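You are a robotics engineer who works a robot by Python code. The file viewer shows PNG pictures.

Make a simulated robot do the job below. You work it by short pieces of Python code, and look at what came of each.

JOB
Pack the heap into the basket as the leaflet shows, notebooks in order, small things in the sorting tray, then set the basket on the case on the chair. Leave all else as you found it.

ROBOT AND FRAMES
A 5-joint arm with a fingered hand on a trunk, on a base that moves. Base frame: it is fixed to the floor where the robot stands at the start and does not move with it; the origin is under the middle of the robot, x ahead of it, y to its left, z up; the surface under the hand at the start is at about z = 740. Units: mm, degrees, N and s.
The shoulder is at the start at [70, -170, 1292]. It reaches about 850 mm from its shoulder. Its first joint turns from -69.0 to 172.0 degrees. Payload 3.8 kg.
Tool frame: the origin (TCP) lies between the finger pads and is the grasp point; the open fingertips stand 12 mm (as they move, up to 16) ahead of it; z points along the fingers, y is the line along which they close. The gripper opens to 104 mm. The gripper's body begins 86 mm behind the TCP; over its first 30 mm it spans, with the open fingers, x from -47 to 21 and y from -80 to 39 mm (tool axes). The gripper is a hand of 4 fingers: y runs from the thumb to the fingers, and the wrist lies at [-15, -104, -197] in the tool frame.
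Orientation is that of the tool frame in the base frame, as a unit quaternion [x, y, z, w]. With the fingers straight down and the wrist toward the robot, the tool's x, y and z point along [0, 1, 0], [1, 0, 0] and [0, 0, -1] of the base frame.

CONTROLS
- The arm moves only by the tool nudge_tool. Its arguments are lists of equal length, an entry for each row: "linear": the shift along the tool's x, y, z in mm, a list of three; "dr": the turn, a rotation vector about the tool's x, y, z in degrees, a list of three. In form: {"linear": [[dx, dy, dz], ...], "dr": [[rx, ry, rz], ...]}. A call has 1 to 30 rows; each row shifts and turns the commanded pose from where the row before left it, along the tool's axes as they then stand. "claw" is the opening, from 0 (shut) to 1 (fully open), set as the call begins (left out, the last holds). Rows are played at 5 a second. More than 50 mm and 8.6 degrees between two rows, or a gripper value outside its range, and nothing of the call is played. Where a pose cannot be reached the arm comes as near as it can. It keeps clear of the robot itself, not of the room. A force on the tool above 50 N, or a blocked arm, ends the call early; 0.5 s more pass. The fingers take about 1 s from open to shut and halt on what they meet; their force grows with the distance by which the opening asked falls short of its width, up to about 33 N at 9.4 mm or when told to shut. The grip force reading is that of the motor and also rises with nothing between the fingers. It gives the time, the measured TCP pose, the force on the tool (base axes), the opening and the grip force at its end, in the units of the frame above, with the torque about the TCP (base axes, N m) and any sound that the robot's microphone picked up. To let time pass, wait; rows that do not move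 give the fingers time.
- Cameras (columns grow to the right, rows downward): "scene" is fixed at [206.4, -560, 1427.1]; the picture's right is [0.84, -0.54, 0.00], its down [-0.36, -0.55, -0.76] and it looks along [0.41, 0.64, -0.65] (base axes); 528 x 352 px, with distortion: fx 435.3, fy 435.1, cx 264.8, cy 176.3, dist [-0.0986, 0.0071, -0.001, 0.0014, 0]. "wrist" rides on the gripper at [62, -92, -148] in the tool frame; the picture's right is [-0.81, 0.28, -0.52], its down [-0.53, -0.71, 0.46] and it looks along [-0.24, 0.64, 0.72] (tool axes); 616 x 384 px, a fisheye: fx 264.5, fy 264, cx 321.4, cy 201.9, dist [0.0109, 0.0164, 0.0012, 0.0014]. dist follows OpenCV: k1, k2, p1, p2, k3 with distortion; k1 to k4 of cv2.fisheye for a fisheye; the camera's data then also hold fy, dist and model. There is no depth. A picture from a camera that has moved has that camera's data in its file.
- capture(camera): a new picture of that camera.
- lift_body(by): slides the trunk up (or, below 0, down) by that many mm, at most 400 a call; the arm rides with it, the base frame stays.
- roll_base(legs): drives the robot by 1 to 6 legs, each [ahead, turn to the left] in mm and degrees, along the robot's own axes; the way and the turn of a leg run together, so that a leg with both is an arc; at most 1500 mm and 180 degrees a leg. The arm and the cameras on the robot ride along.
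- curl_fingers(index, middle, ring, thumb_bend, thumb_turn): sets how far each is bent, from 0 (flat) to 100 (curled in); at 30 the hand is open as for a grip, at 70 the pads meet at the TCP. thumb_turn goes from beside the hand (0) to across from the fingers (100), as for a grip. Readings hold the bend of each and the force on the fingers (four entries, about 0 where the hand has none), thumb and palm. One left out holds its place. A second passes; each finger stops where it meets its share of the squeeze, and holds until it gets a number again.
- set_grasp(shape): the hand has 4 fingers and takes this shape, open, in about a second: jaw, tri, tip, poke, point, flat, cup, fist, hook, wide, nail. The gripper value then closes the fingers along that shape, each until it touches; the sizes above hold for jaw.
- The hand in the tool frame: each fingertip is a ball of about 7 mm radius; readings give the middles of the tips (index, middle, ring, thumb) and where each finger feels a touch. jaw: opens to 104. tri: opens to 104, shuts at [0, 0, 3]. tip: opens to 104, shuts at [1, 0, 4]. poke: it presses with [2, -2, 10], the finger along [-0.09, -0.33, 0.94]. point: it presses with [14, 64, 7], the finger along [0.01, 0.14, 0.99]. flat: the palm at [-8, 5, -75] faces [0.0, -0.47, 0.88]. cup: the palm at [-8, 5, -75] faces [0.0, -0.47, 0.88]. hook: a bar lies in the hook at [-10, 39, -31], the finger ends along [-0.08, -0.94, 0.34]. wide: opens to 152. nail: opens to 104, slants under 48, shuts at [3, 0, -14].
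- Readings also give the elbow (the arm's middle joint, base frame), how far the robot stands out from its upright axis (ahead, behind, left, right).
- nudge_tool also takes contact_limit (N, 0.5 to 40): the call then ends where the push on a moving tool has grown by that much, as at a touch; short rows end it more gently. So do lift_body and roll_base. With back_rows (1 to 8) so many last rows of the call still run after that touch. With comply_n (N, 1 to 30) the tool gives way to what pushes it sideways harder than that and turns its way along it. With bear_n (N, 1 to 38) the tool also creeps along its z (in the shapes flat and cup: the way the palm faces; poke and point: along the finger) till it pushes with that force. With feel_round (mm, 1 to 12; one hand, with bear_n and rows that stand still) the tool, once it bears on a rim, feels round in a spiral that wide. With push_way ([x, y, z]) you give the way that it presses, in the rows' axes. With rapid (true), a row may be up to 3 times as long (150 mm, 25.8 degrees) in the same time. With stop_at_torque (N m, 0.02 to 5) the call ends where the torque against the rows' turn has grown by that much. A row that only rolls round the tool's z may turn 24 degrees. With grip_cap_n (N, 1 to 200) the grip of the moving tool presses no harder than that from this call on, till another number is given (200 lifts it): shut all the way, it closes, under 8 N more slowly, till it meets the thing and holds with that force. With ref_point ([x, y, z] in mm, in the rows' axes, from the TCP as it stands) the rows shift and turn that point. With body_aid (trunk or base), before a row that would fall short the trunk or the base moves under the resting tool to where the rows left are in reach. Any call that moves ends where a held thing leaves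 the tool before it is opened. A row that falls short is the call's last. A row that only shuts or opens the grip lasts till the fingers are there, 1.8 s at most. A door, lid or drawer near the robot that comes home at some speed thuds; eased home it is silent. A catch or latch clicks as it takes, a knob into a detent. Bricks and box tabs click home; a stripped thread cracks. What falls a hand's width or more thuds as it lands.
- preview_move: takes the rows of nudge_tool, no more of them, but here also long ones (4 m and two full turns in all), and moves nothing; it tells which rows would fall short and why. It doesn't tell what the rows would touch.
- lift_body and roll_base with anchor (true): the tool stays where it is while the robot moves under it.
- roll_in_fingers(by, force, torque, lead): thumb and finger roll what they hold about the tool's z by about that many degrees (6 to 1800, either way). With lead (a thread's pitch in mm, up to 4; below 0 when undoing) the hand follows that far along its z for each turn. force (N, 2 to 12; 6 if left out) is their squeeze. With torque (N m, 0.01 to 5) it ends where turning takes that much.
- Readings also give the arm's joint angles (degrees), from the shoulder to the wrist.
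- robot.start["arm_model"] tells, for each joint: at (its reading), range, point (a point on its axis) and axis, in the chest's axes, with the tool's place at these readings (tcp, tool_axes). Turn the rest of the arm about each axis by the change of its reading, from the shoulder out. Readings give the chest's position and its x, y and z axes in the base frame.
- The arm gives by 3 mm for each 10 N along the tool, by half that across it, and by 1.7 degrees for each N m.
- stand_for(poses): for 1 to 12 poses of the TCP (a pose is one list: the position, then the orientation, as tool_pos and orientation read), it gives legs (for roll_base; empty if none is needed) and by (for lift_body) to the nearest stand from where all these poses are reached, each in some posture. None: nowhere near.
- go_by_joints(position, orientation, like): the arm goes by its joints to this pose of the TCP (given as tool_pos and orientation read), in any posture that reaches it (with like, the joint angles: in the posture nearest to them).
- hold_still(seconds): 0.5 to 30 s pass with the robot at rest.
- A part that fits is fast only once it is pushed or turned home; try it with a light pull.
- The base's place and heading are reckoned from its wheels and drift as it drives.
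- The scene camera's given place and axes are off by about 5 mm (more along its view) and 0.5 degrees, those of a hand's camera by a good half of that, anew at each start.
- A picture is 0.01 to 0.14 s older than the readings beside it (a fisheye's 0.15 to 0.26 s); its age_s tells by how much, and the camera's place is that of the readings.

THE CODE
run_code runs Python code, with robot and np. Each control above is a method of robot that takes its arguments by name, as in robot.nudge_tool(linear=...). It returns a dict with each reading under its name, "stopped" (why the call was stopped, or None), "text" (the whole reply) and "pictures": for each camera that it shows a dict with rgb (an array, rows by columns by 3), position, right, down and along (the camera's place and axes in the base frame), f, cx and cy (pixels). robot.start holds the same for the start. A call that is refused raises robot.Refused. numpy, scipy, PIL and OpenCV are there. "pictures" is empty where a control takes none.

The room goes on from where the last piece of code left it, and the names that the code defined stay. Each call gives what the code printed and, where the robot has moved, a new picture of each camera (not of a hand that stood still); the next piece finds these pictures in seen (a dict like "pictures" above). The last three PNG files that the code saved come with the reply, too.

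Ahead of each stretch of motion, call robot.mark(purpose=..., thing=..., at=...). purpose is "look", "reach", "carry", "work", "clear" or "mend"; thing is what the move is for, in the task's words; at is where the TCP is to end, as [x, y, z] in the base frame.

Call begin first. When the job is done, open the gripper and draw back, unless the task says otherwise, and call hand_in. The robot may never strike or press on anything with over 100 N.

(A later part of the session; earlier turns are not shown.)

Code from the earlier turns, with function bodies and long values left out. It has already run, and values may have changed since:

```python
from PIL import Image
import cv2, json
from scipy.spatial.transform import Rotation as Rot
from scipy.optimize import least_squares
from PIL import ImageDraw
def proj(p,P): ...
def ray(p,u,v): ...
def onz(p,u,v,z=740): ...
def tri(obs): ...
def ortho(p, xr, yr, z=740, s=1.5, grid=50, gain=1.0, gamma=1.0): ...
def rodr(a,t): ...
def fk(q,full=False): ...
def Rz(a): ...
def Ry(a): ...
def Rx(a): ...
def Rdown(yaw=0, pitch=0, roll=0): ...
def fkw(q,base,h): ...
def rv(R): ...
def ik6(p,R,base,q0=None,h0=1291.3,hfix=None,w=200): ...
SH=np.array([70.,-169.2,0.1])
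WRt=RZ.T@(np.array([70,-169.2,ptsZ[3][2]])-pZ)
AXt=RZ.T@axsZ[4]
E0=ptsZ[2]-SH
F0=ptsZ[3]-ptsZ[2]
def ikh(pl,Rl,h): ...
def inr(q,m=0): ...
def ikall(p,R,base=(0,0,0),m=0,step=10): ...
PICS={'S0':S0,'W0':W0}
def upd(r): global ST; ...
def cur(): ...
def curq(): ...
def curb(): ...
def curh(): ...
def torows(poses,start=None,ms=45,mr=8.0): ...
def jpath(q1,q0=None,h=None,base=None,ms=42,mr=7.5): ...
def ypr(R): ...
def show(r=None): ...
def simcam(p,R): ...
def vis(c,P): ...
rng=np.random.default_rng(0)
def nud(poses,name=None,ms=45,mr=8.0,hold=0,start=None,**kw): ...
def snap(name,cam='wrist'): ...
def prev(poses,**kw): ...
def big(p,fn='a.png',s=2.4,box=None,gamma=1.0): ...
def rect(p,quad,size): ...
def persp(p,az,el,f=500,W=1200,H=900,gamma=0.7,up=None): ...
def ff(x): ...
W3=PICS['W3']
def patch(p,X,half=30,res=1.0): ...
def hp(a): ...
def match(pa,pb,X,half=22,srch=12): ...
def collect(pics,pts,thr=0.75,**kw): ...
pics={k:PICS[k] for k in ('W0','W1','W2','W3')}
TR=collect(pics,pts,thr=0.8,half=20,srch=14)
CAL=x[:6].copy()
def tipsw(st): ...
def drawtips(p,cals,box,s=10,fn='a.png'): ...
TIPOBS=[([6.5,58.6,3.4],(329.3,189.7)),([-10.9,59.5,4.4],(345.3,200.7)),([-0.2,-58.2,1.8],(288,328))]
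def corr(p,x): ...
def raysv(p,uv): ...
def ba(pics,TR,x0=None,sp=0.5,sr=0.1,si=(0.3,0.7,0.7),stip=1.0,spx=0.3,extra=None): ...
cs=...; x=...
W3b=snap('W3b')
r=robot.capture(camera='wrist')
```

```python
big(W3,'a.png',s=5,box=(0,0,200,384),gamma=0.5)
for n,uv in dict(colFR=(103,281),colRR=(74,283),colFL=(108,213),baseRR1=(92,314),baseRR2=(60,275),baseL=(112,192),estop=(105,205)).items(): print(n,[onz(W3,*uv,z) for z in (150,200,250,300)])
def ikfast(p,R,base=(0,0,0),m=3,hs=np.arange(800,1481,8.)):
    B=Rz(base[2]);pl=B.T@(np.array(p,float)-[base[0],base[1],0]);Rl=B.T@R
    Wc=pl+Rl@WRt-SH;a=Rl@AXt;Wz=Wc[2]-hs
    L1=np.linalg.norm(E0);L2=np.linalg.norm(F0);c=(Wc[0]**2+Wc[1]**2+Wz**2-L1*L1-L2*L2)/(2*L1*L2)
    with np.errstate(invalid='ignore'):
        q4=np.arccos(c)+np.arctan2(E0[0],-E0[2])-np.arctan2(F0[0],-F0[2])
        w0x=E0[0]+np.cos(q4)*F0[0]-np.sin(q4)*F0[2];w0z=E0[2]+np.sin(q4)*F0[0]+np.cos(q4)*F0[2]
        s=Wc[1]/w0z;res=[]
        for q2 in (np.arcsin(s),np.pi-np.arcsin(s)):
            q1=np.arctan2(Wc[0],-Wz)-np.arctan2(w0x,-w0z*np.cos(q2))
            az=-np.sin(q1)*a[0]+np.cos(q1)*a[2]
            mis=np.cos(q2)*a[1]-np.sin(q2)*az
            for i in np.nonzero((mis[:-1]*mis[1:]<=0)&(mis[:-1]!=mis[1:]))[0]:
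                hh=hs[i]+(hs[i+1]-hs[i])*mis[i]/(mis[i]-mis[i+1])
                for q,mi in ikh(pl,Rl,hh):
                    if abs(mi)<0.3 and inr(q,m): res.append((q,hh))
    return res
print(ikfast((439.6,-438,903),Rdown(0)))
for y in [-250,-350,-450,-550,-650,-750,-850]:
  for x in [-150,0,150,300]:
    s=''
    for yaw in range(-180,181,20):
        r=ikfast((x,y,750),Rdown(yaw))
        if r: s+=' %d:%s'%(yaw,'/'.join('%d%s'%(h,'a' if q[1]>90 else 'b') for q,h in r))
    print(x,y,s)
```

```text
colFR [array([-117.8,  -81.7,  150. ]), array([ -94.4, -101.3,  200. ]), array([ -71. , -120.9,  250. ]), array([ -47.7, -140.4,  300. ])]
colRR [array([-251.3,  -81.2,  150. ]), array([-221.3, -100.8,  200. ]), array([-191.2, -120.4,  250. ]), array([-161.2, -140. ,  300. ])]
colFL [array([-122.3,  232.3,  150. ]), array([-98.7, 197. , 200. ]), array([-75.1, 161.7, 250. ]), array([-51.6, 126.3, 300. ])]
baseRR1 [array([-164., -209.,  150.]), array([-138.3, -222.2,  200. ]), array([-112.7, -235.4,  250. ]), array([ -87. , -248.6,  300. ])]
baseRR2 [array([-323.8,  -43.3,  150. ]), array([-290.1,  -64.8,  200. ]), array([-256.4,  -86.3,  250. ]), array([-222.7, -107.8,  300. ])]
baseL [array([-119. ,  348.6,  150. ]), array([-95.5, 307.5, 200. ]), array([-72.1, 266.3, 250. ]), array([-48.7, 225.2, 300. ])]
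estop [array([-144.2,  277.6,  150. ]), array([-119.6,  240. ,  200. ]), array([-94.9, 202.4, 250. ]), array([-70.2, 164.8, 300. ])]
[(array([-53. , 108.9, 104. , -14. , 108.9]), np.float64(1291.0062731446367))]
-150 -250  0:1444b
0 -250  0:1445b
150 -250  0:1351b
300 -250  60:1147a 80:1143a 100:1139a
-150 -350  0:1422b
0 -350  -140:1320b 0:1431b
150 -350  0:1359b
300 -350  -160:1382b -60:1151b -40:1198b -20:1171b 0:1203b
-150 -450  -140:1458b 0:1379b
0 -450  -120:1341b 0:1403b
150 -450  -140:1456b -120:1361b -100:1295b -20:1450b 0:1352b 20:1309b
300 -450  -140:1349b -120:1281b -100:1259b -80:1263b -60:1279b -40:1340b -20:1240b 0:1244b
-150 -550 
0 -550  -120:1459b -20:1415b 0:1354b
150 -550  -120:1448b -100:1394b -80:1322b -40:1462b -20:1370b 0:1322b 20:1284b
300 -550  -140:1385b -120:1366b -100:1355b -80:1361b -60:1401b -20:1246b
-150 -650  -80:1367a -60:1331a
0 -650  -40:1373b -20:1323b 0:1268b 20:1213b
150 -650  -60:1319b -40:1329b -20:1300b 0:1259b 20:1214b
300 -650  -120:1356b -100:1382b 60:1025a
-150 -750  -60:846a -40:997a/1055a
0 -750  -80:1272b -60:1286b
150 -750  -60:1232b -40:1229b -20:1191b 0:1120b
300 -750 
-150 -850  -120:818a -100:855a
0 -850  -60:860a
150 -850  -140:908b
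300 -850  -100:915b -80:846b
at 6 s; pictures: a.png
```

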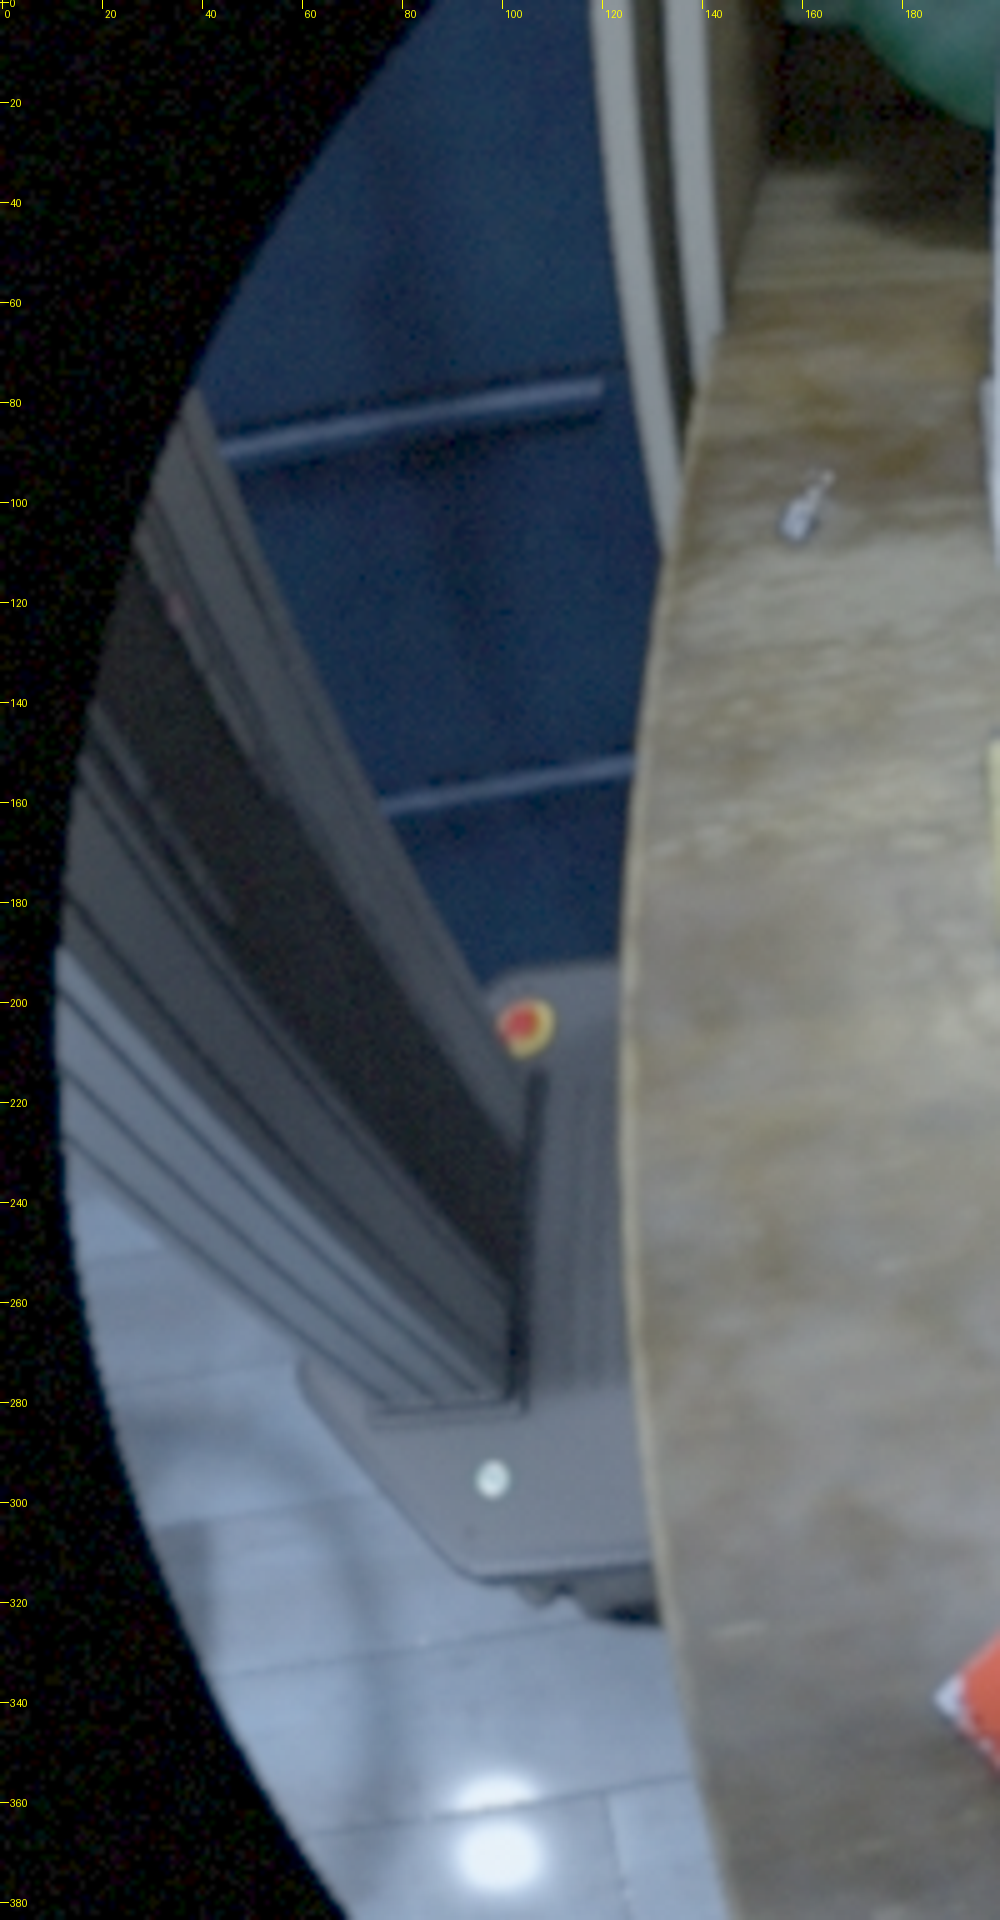

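```python
CAL=np.array([2.4,-0.2,-4.0,-0.1,-0.15,0,-0.5,-0.7,-1.3])
G3=np.array([(x,y,z) for x in (-50,70,200) for y in (-150,0,150,300) for z in (700,850,1000,1150)])
G4=np.array([(x,y,600.) for x in (-1500,-1000,-500) for y in (-500,0,500,1000)])
qc=curq();best=[]
for i in range(50000):
    q=qc+rng.uniform(-1,1,5)*[15,25,30,55,110]
    if not inr(q,6): continue
    p,R=fkw(q,(0,0,0),1291.3)
    if p[2]<930 or p[0]<280 or p[1]>-230: continue
    c=simcam(p,R)
    if c['position'][2]<900: continue
    a=vis(c,G3).mean();b=vis(c,G4).mean()
    best.append((a+.5*b-np.abs(q-qc).sum()/700,q,p,ypr(R),c['position'],c['along']*100,round(a,2),round(b,2)))
best.sort(key=lambda a:-a[0])
for b in best[:10]: print(*b[1:])
```

```text
[-59.8 140.3  81.8  85.2  75.9] [ 353.7 -321.8 1051.9] [91.1  2.9 40.9] [ 405.6 -420.9 1201.4] [-30.2  67.3 -67.5] 0.98 1.0
[-52.  140.2  78.   92.8  90.8] [ 374.8 -328.9 1122.9] [83.7 -2.8 45.2] [ 426.5 -420.  1277.4] [-27.2  64.3 -71.6] 0.98 1.0
[-57.5 140.5  71.8  91.6 101.5] [ 386.9 -345.6 1100. ] [ 75.2 -13.2  49.8] [ 443.2 -419.3 1261.9] [-26.   56.2 -78.5] 1.0 1.0
[-56.8 137.5  80.8  90.9  86.3] [ 347.  -327.3 1085.5] [84.4  1.2 48. ] [ 406.  -429.  1230.4] [-30.8  69.1 -65.4] 0.96 1.0
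[-57.6 140.4  61.1 103.5  81.6] [ 404.7 -381.  1133.8] [87.  -1.3 40.3] [ 448.4 -472.1 1290.8] [-24.8  64.1 -72.7] 1.0 1.0
[-51.4 137.6  76.5  98.6  84.9] [ 364.6 -340.5 1136.1] [86.7  4.1 44.5] [ 418.2 -446.5 1280.1] [-29.2  70.9 -64.2] 0.96 1.0
[-56.2 141.   73.4  97.3  69.9] [ 380.5 -344.4 1106.7] [96.7  7.6 36.2] [ 430.5 -451.6 1251.1] [-31.4  70.2 -63.9] 0.98 1.0
[-55.2 137.5  70.9  95.3  83.4] [ 385.5 -361.2 1108.9] [84.   0.3 40.3] [ 424.  -458.9 1263.2] [-21.2  67.3 -70.8] 1.0 0.92
[-52.3 136.2  74.   95.3  91. ] [ 375.6 -351.3 1124.1] [79.8 -1.2 44.7] [ 418.9 -449.6 1276.8] [-21.8  67.8 -70.2] 1.0 0.92
[-52.8 136.6  82.7  81.3  77.9] [ 378.2 -328.  1072.4] [86.   2.6 32.9] [ 399.4 -429.2 1227.9] [-14.1  68.8 -71.2] 1.0 0.83
at 6 s; pictures: none, as the robot has not moved
```

```python
P=jpath([-56,135,80,88,78]);r=prev(P);print(P[-1][0],min(p[2] for p,R in P))
if 'short' not in r['text']:
    robot.mark(purpose='look',thing='room for the base, chair',at=P[-1][0].round().tolist())
    nud(P,'W4',hold=1);big(PICS['W4'],'a.png',gamma=0.55)
```

```text
6 every row is in reach
[ 356.8 -334.4 1072.9] 998.2328952678665
t 7.8 p [ 356.  -335.  1074.4] ypr [85.6  5.2 39.4] q [-55.4 134.9  81.   87.3  78.8] h 1292.0 base [-0.2  3.5 -0. ] F [-0.4, 0.4, 0.9] M [0.01, -0.01, -0.01] w 103.7 gf 0.1 ff [0.0, 0.0, 0.0, 0.0, 0.0, 0.0] stop None
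    ["joints allow a turn about the tool's z of: [0.0, 0.0]"]
at 8 s; pictures: scene, wrist, a.png
```

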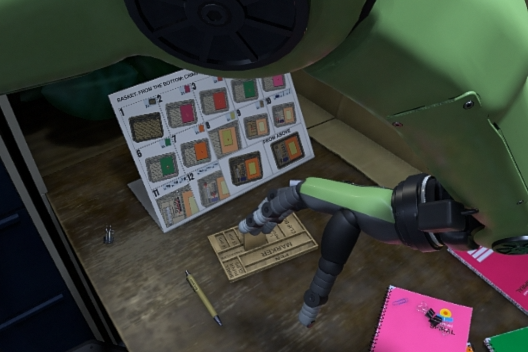

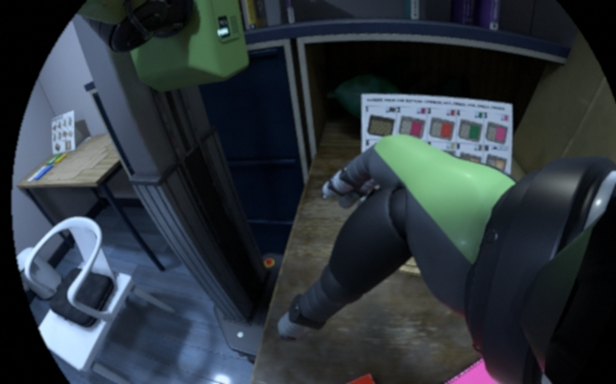

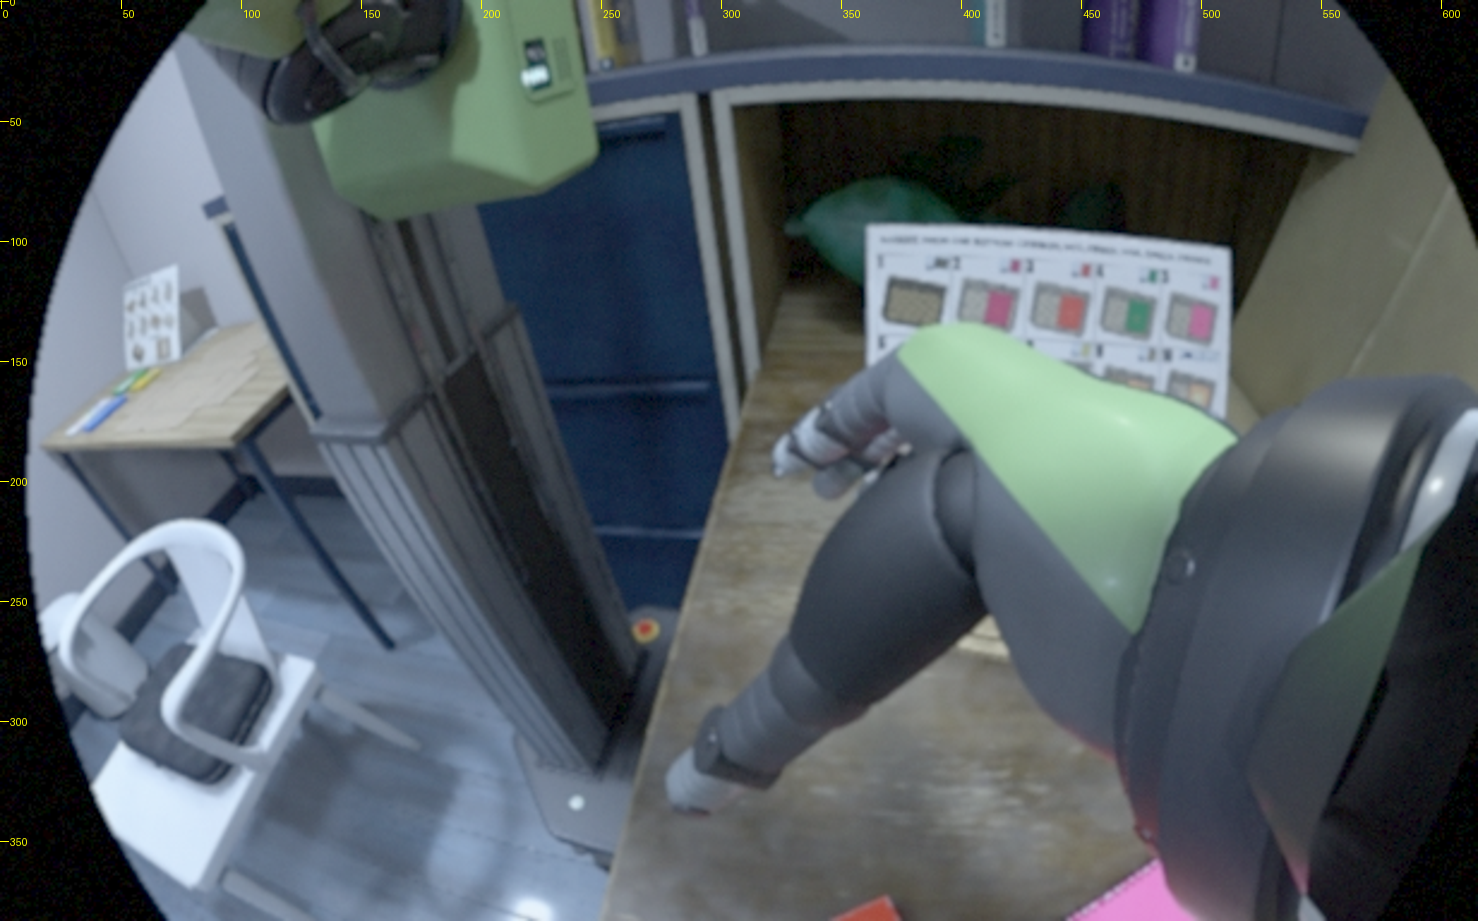

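```python
W4=PICS['W4'];S4=snap('S4','scene');c4=corr(W4,CAL)
persp(c4,160,-28,f=800,W=1300,H=1100,gamma=0.7).save('a.png')
for n,uv in dict(legL=(174,311),legR=(165,268),seat1=(131,276),seat2=(84,369),seat3=(38,329),case1=(90,326),case2=(113,280),case3=(75,268),case4=(50,305)).items(): print(n,[onz(c4,*uv,z) for z in ((0,) if 'leg' in n else (420,460,500))])
for n,uv in dict(t1=(160,91),t2=(222,81),t3=(249,62),t4=(140,82)).items():
    d=ray(c4,*uv);print(n,[c4['position']+d*(y-c4['position'][1])/d[1] for y in (-120,-80,0,80,120)])
for n,uv in dict(blue1=(305,185),blue2=(255,255),tabL=(330,120),tabL2=(322,145)).items(): print(n,[onz(c4,*uv,z) for z in (0,740)])
big(S4,'b.png',s=7,box=(85,160,330,335),gamma=0.8)
Image.fromarray(np.clip(rect(S4,[(108,94.5),(279,38),(314,156),(165,232)],(1400,1000))*1.4,0,255).astype(np.uint8)).save('c.png')
```

```text
legL [array([-644.7, -121.3,    0. ])]
legR [array([-895.5,  132.6,    0. ])]
seat1 [array([-617.1, -158.1,  420. ]), array([-566.5, -172.5,  460. ]), array([-515.9, -186.9,  500. ])]
seat2 [array([-567.6, -613.7,  420. ]), array([-519.4, -605.4,  460. ]), array([-471.3, -597.1,  500. ])]
seat3 [array([-1031.2,  -625.1,   420. ]), array([-960. , -616.2,  460. ]), array([-888.7, -607.3,  500. ])]
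case1 [array([-673.6, -451.6,  420. ]), array([-620.2, -451.4,  460. ]), array([-566.8, -451.1,  500. ])]
case2 [array([-715.3, -211.4,  420. ]), array([-659.8, -223.1,  460. ]), array([-604.3, -234.9,  500. ])]
case3 [array([-1081.6,  -245.5,   420. ]), array([-1007.9,  -255.6,   460. ]), array([-934.1, -265.6,  500. ])]
case4 [array([-1066.2,  -490.5,   420. ]), array([-993.2, -488.3,  460. ]), array([-920.2, -486.1,  500. ])]
t1 [array([  43.4, -120. , 1147.3]), array([   0. ,  -80. , 1138.1]), array([ -86.6,    0. , 1119.8]), array([-173.3,   80. , 1101.5]), array([-216.6,  120. , 1092.4])]
t2 [array([ 173.5, -120. , 1144.6]), array([ 146.1,  -80. , 1135.2]), array([  91.3,    0. , 1116.2]), array([  36.5,   80. , 1097.3]), array([   9.1,  120. , 1087.8])]
t3 [array([ 223.2, -120. , 1166.4]), array([ 201.9,  -80. , 1159.6]), array([ 159.2,    0. , 1146. ]), array([ 116.6,   80. , 1132.4]), array([  95.3,  120. , 1125.6])]
t4 [array([   1.2, -120. , 1171.9]), array([ -47.3,  -80. , 1165.8]), array([-144.3,    0. , 1153.5]), array([-241.3,   80. , 1141.2]), array([-289.7,  120. , 1135.1])]
blue1 [array([-170.1, 1073.3,    0. ]), array([173.5, 152.8, 740. ])]
blue2 [array([-303.6,  370.7,    0. ]), array([ 120.9, -124.3,  740. ])]
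tabL [array([-200.4, 2291.8,    0. ]), array([161.6, 633.5, 740. ])]
tabL2 [array([-168.9, 1700.9,    0. ]), array([174. , 400.4, 740. ])]
at 8 s; pictures: a.png, b.png, c.png
```

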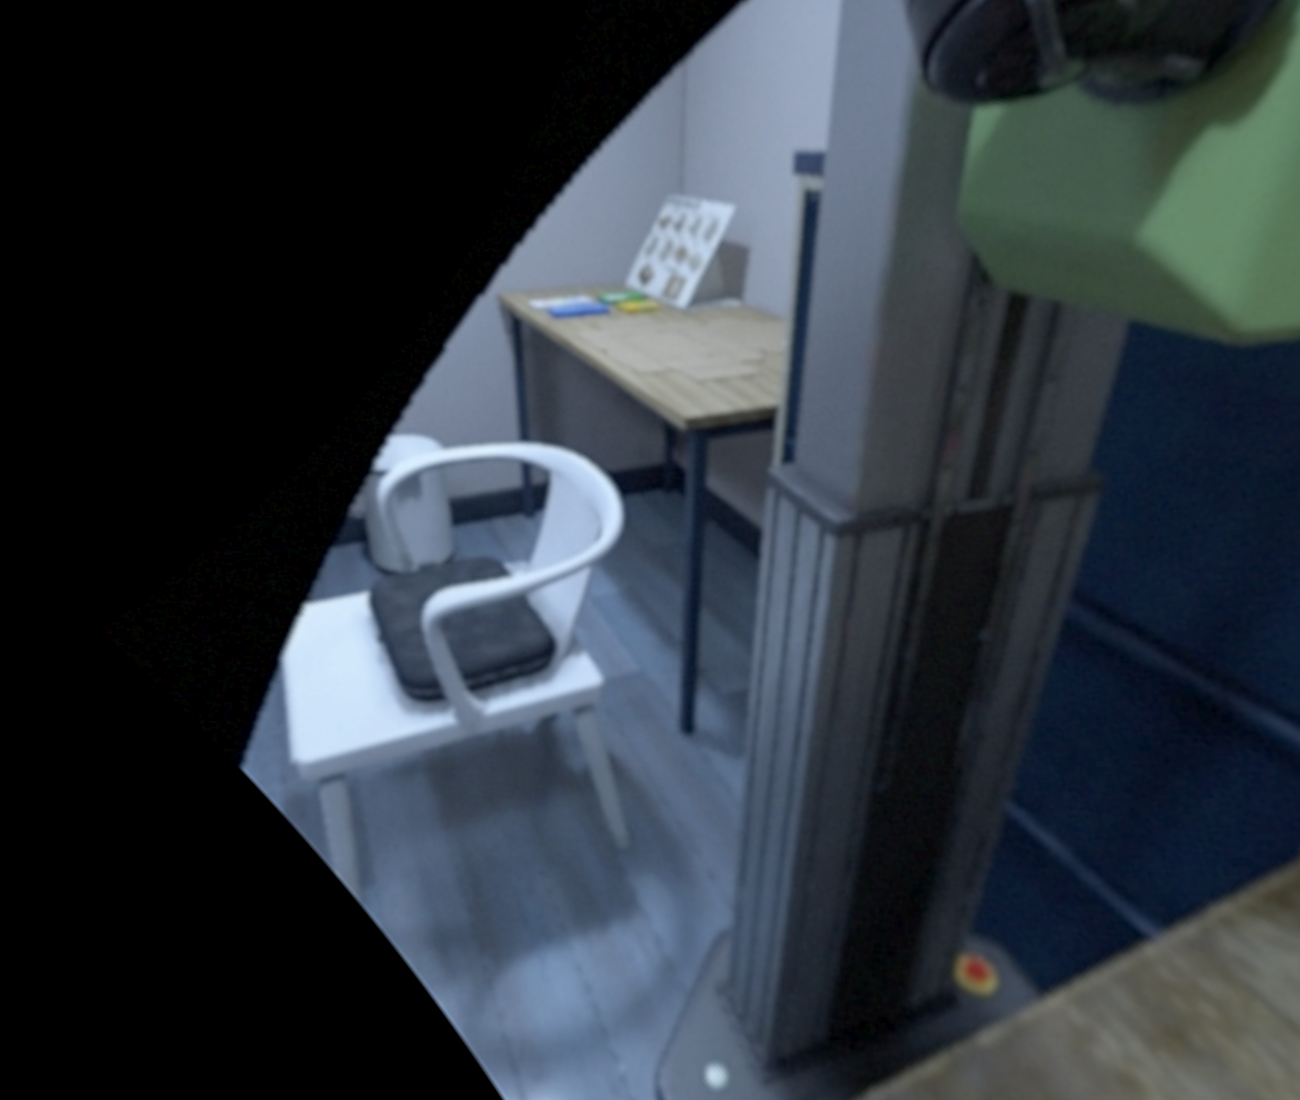

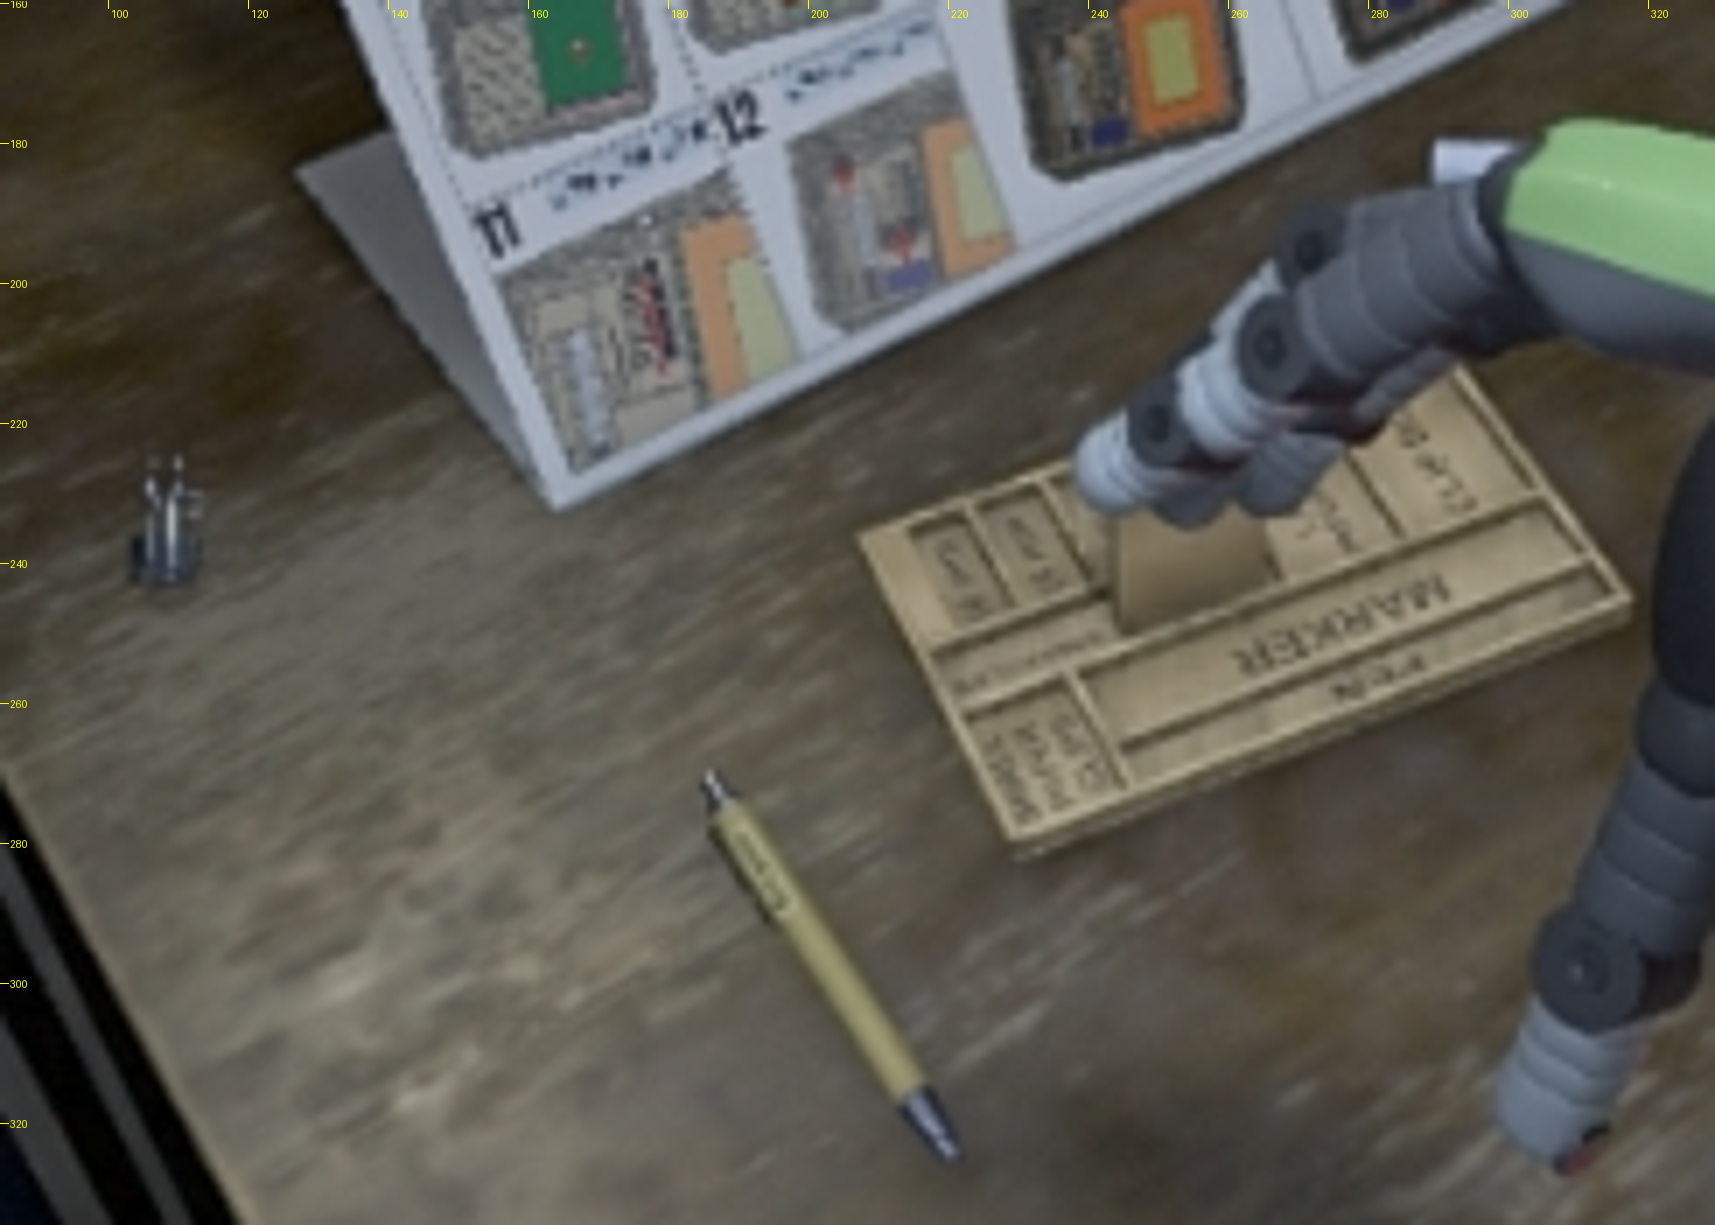

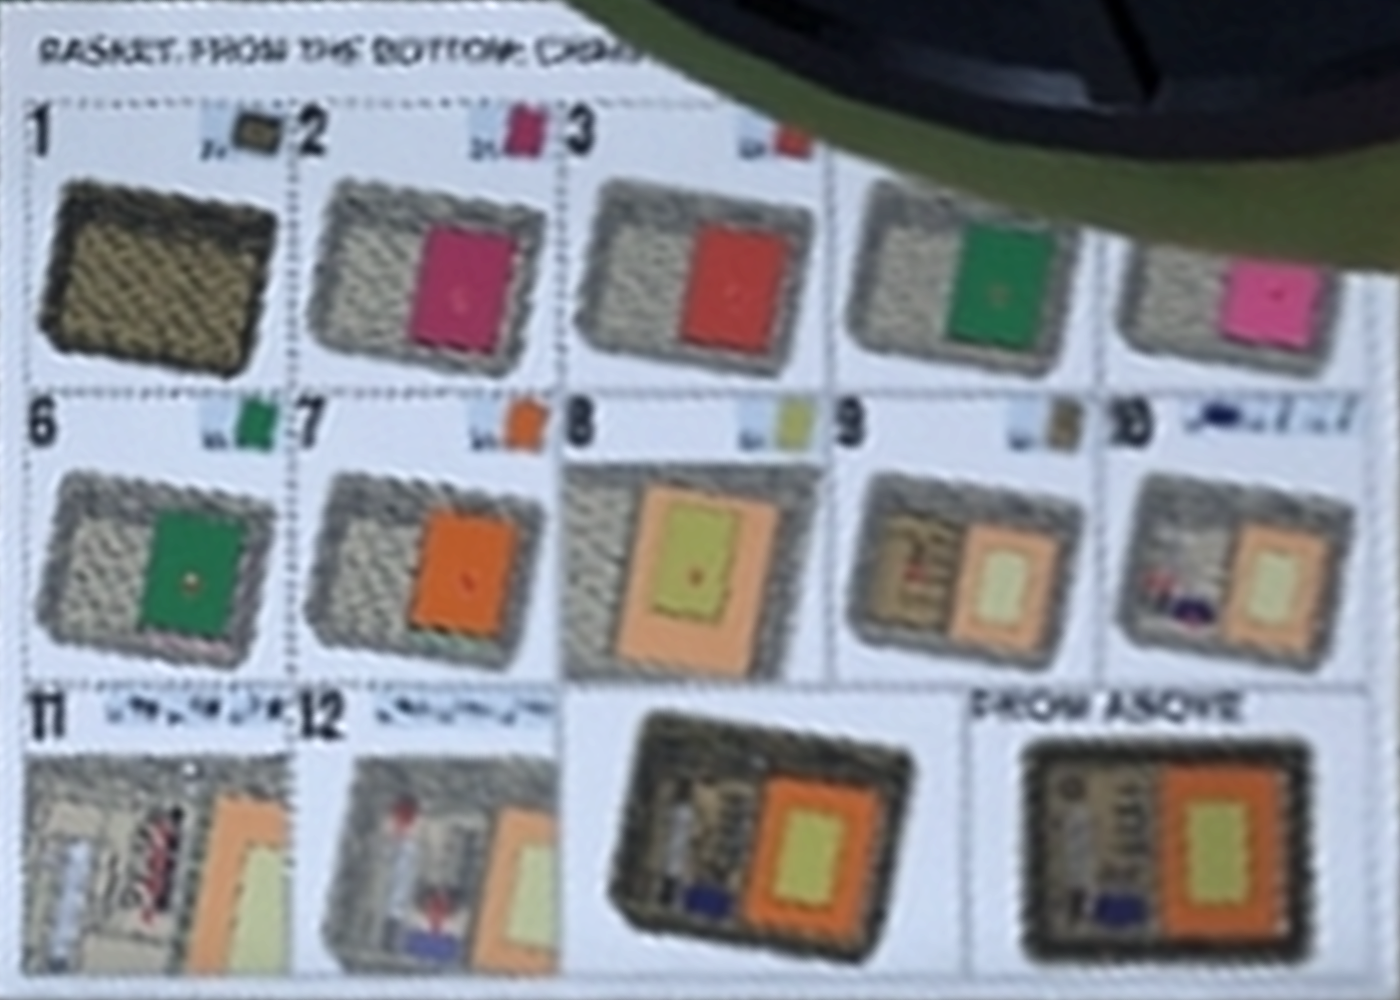

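```python
pics={k:corr(PICS[k],CAL) for k in ('W0','W1','W2','W3','W4')}
pts=[(x,y,740) for x in range(240,960,28) for y in range(-900,200,28)]
TR=collect(pics,pts,thr=0.8,half=20,srch=12);print(len(TR),sum(len(o)>2 for X,o in TR))
def ontable(X):
    x,y=X[:2]
    return (-270<y<-170 and 230<x<780) or (y<-640 and x<490 and y>-780) or (230<x<305 and -300<y<80)
tb=np.array([ontable(X) for X,o in TR]);print(tb.sum())
def ex(Y):
    r=(Y[tb,2]-740)/3.;return r/(1+r*r)**.25
raw={k:PICS[k] for k in pics}
x,cost,cs,Xs,m,rt=ba(raw,TR,si=(0.4,1,1),extra=ex);print('cost',cost,np.round(x[:9],2).tolist(),np.round(x[9:].reshape(-1,6),2).tolist(),np.median(m),rt, np.median(Xs[tb,2]),np.percentile(Xs[tb,2],[10,90]))
CAL=x[:9].copy();CS=cs
for k in ('W3','W4'):
    for uv in ([(125,200),(127,260),(133,320),(141,380),(130,135)] if k=='W3' else [(305,185),(285,250),(265,320),(252,380),(322,145)]): print(k,onz(cs[k],*uv,740),end=' ')
    print()
ortho(S4,(180,830),(-250,250),z=745,s=2.2,gamma=0.8).save('a.png')
ortho(cs['W3'],(180,830),(-250,250),z=745,s=2.2,gamma=0.8).save('b.png')
```

```text
255 51
47
cost 200.7414683947474 [2.61, 1.43, -3.33, -0.04, -0.07, 0.07, -0.49, -0.47, -0.06] [[-0.16, -0.03, -0.66, 0.07, -0.11, -0.1], [0.39, -0.26, -0.71, 0.09, -0.06, 0.21], [-0.17, -0.11, -0.13, 0.05, -0.08, -0.16], [1.3, 1.91, 0.64, -0.54, 0.53, 0.11], [-0.37, -0.67, 0.18, 0.24, -0.14, -0.05]] 0.0890172732954684 [-1.6  0.6 -2.   0.2  0.6 -2.9] 740.260042820827 [738.3 742.1]
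W3 [ 193.3 -167.5  740. ] W3 [ 204.5 -288.2  740. ] W3 [ 211.  -386.8  740. ] W3 [ 211.5 -475.2  740. ] W3 [178.5  15.6 740. ] 
W4 [168.8 163.8 740. ] W4 [186.2 -90.4 740. ] W4 [ 199.7 -273.4  740. ] W4 [ 215.  -397.3  740. ] W4 [168.1 418.3 740. ]
at 8 s; pictures: a.png, b.png
```

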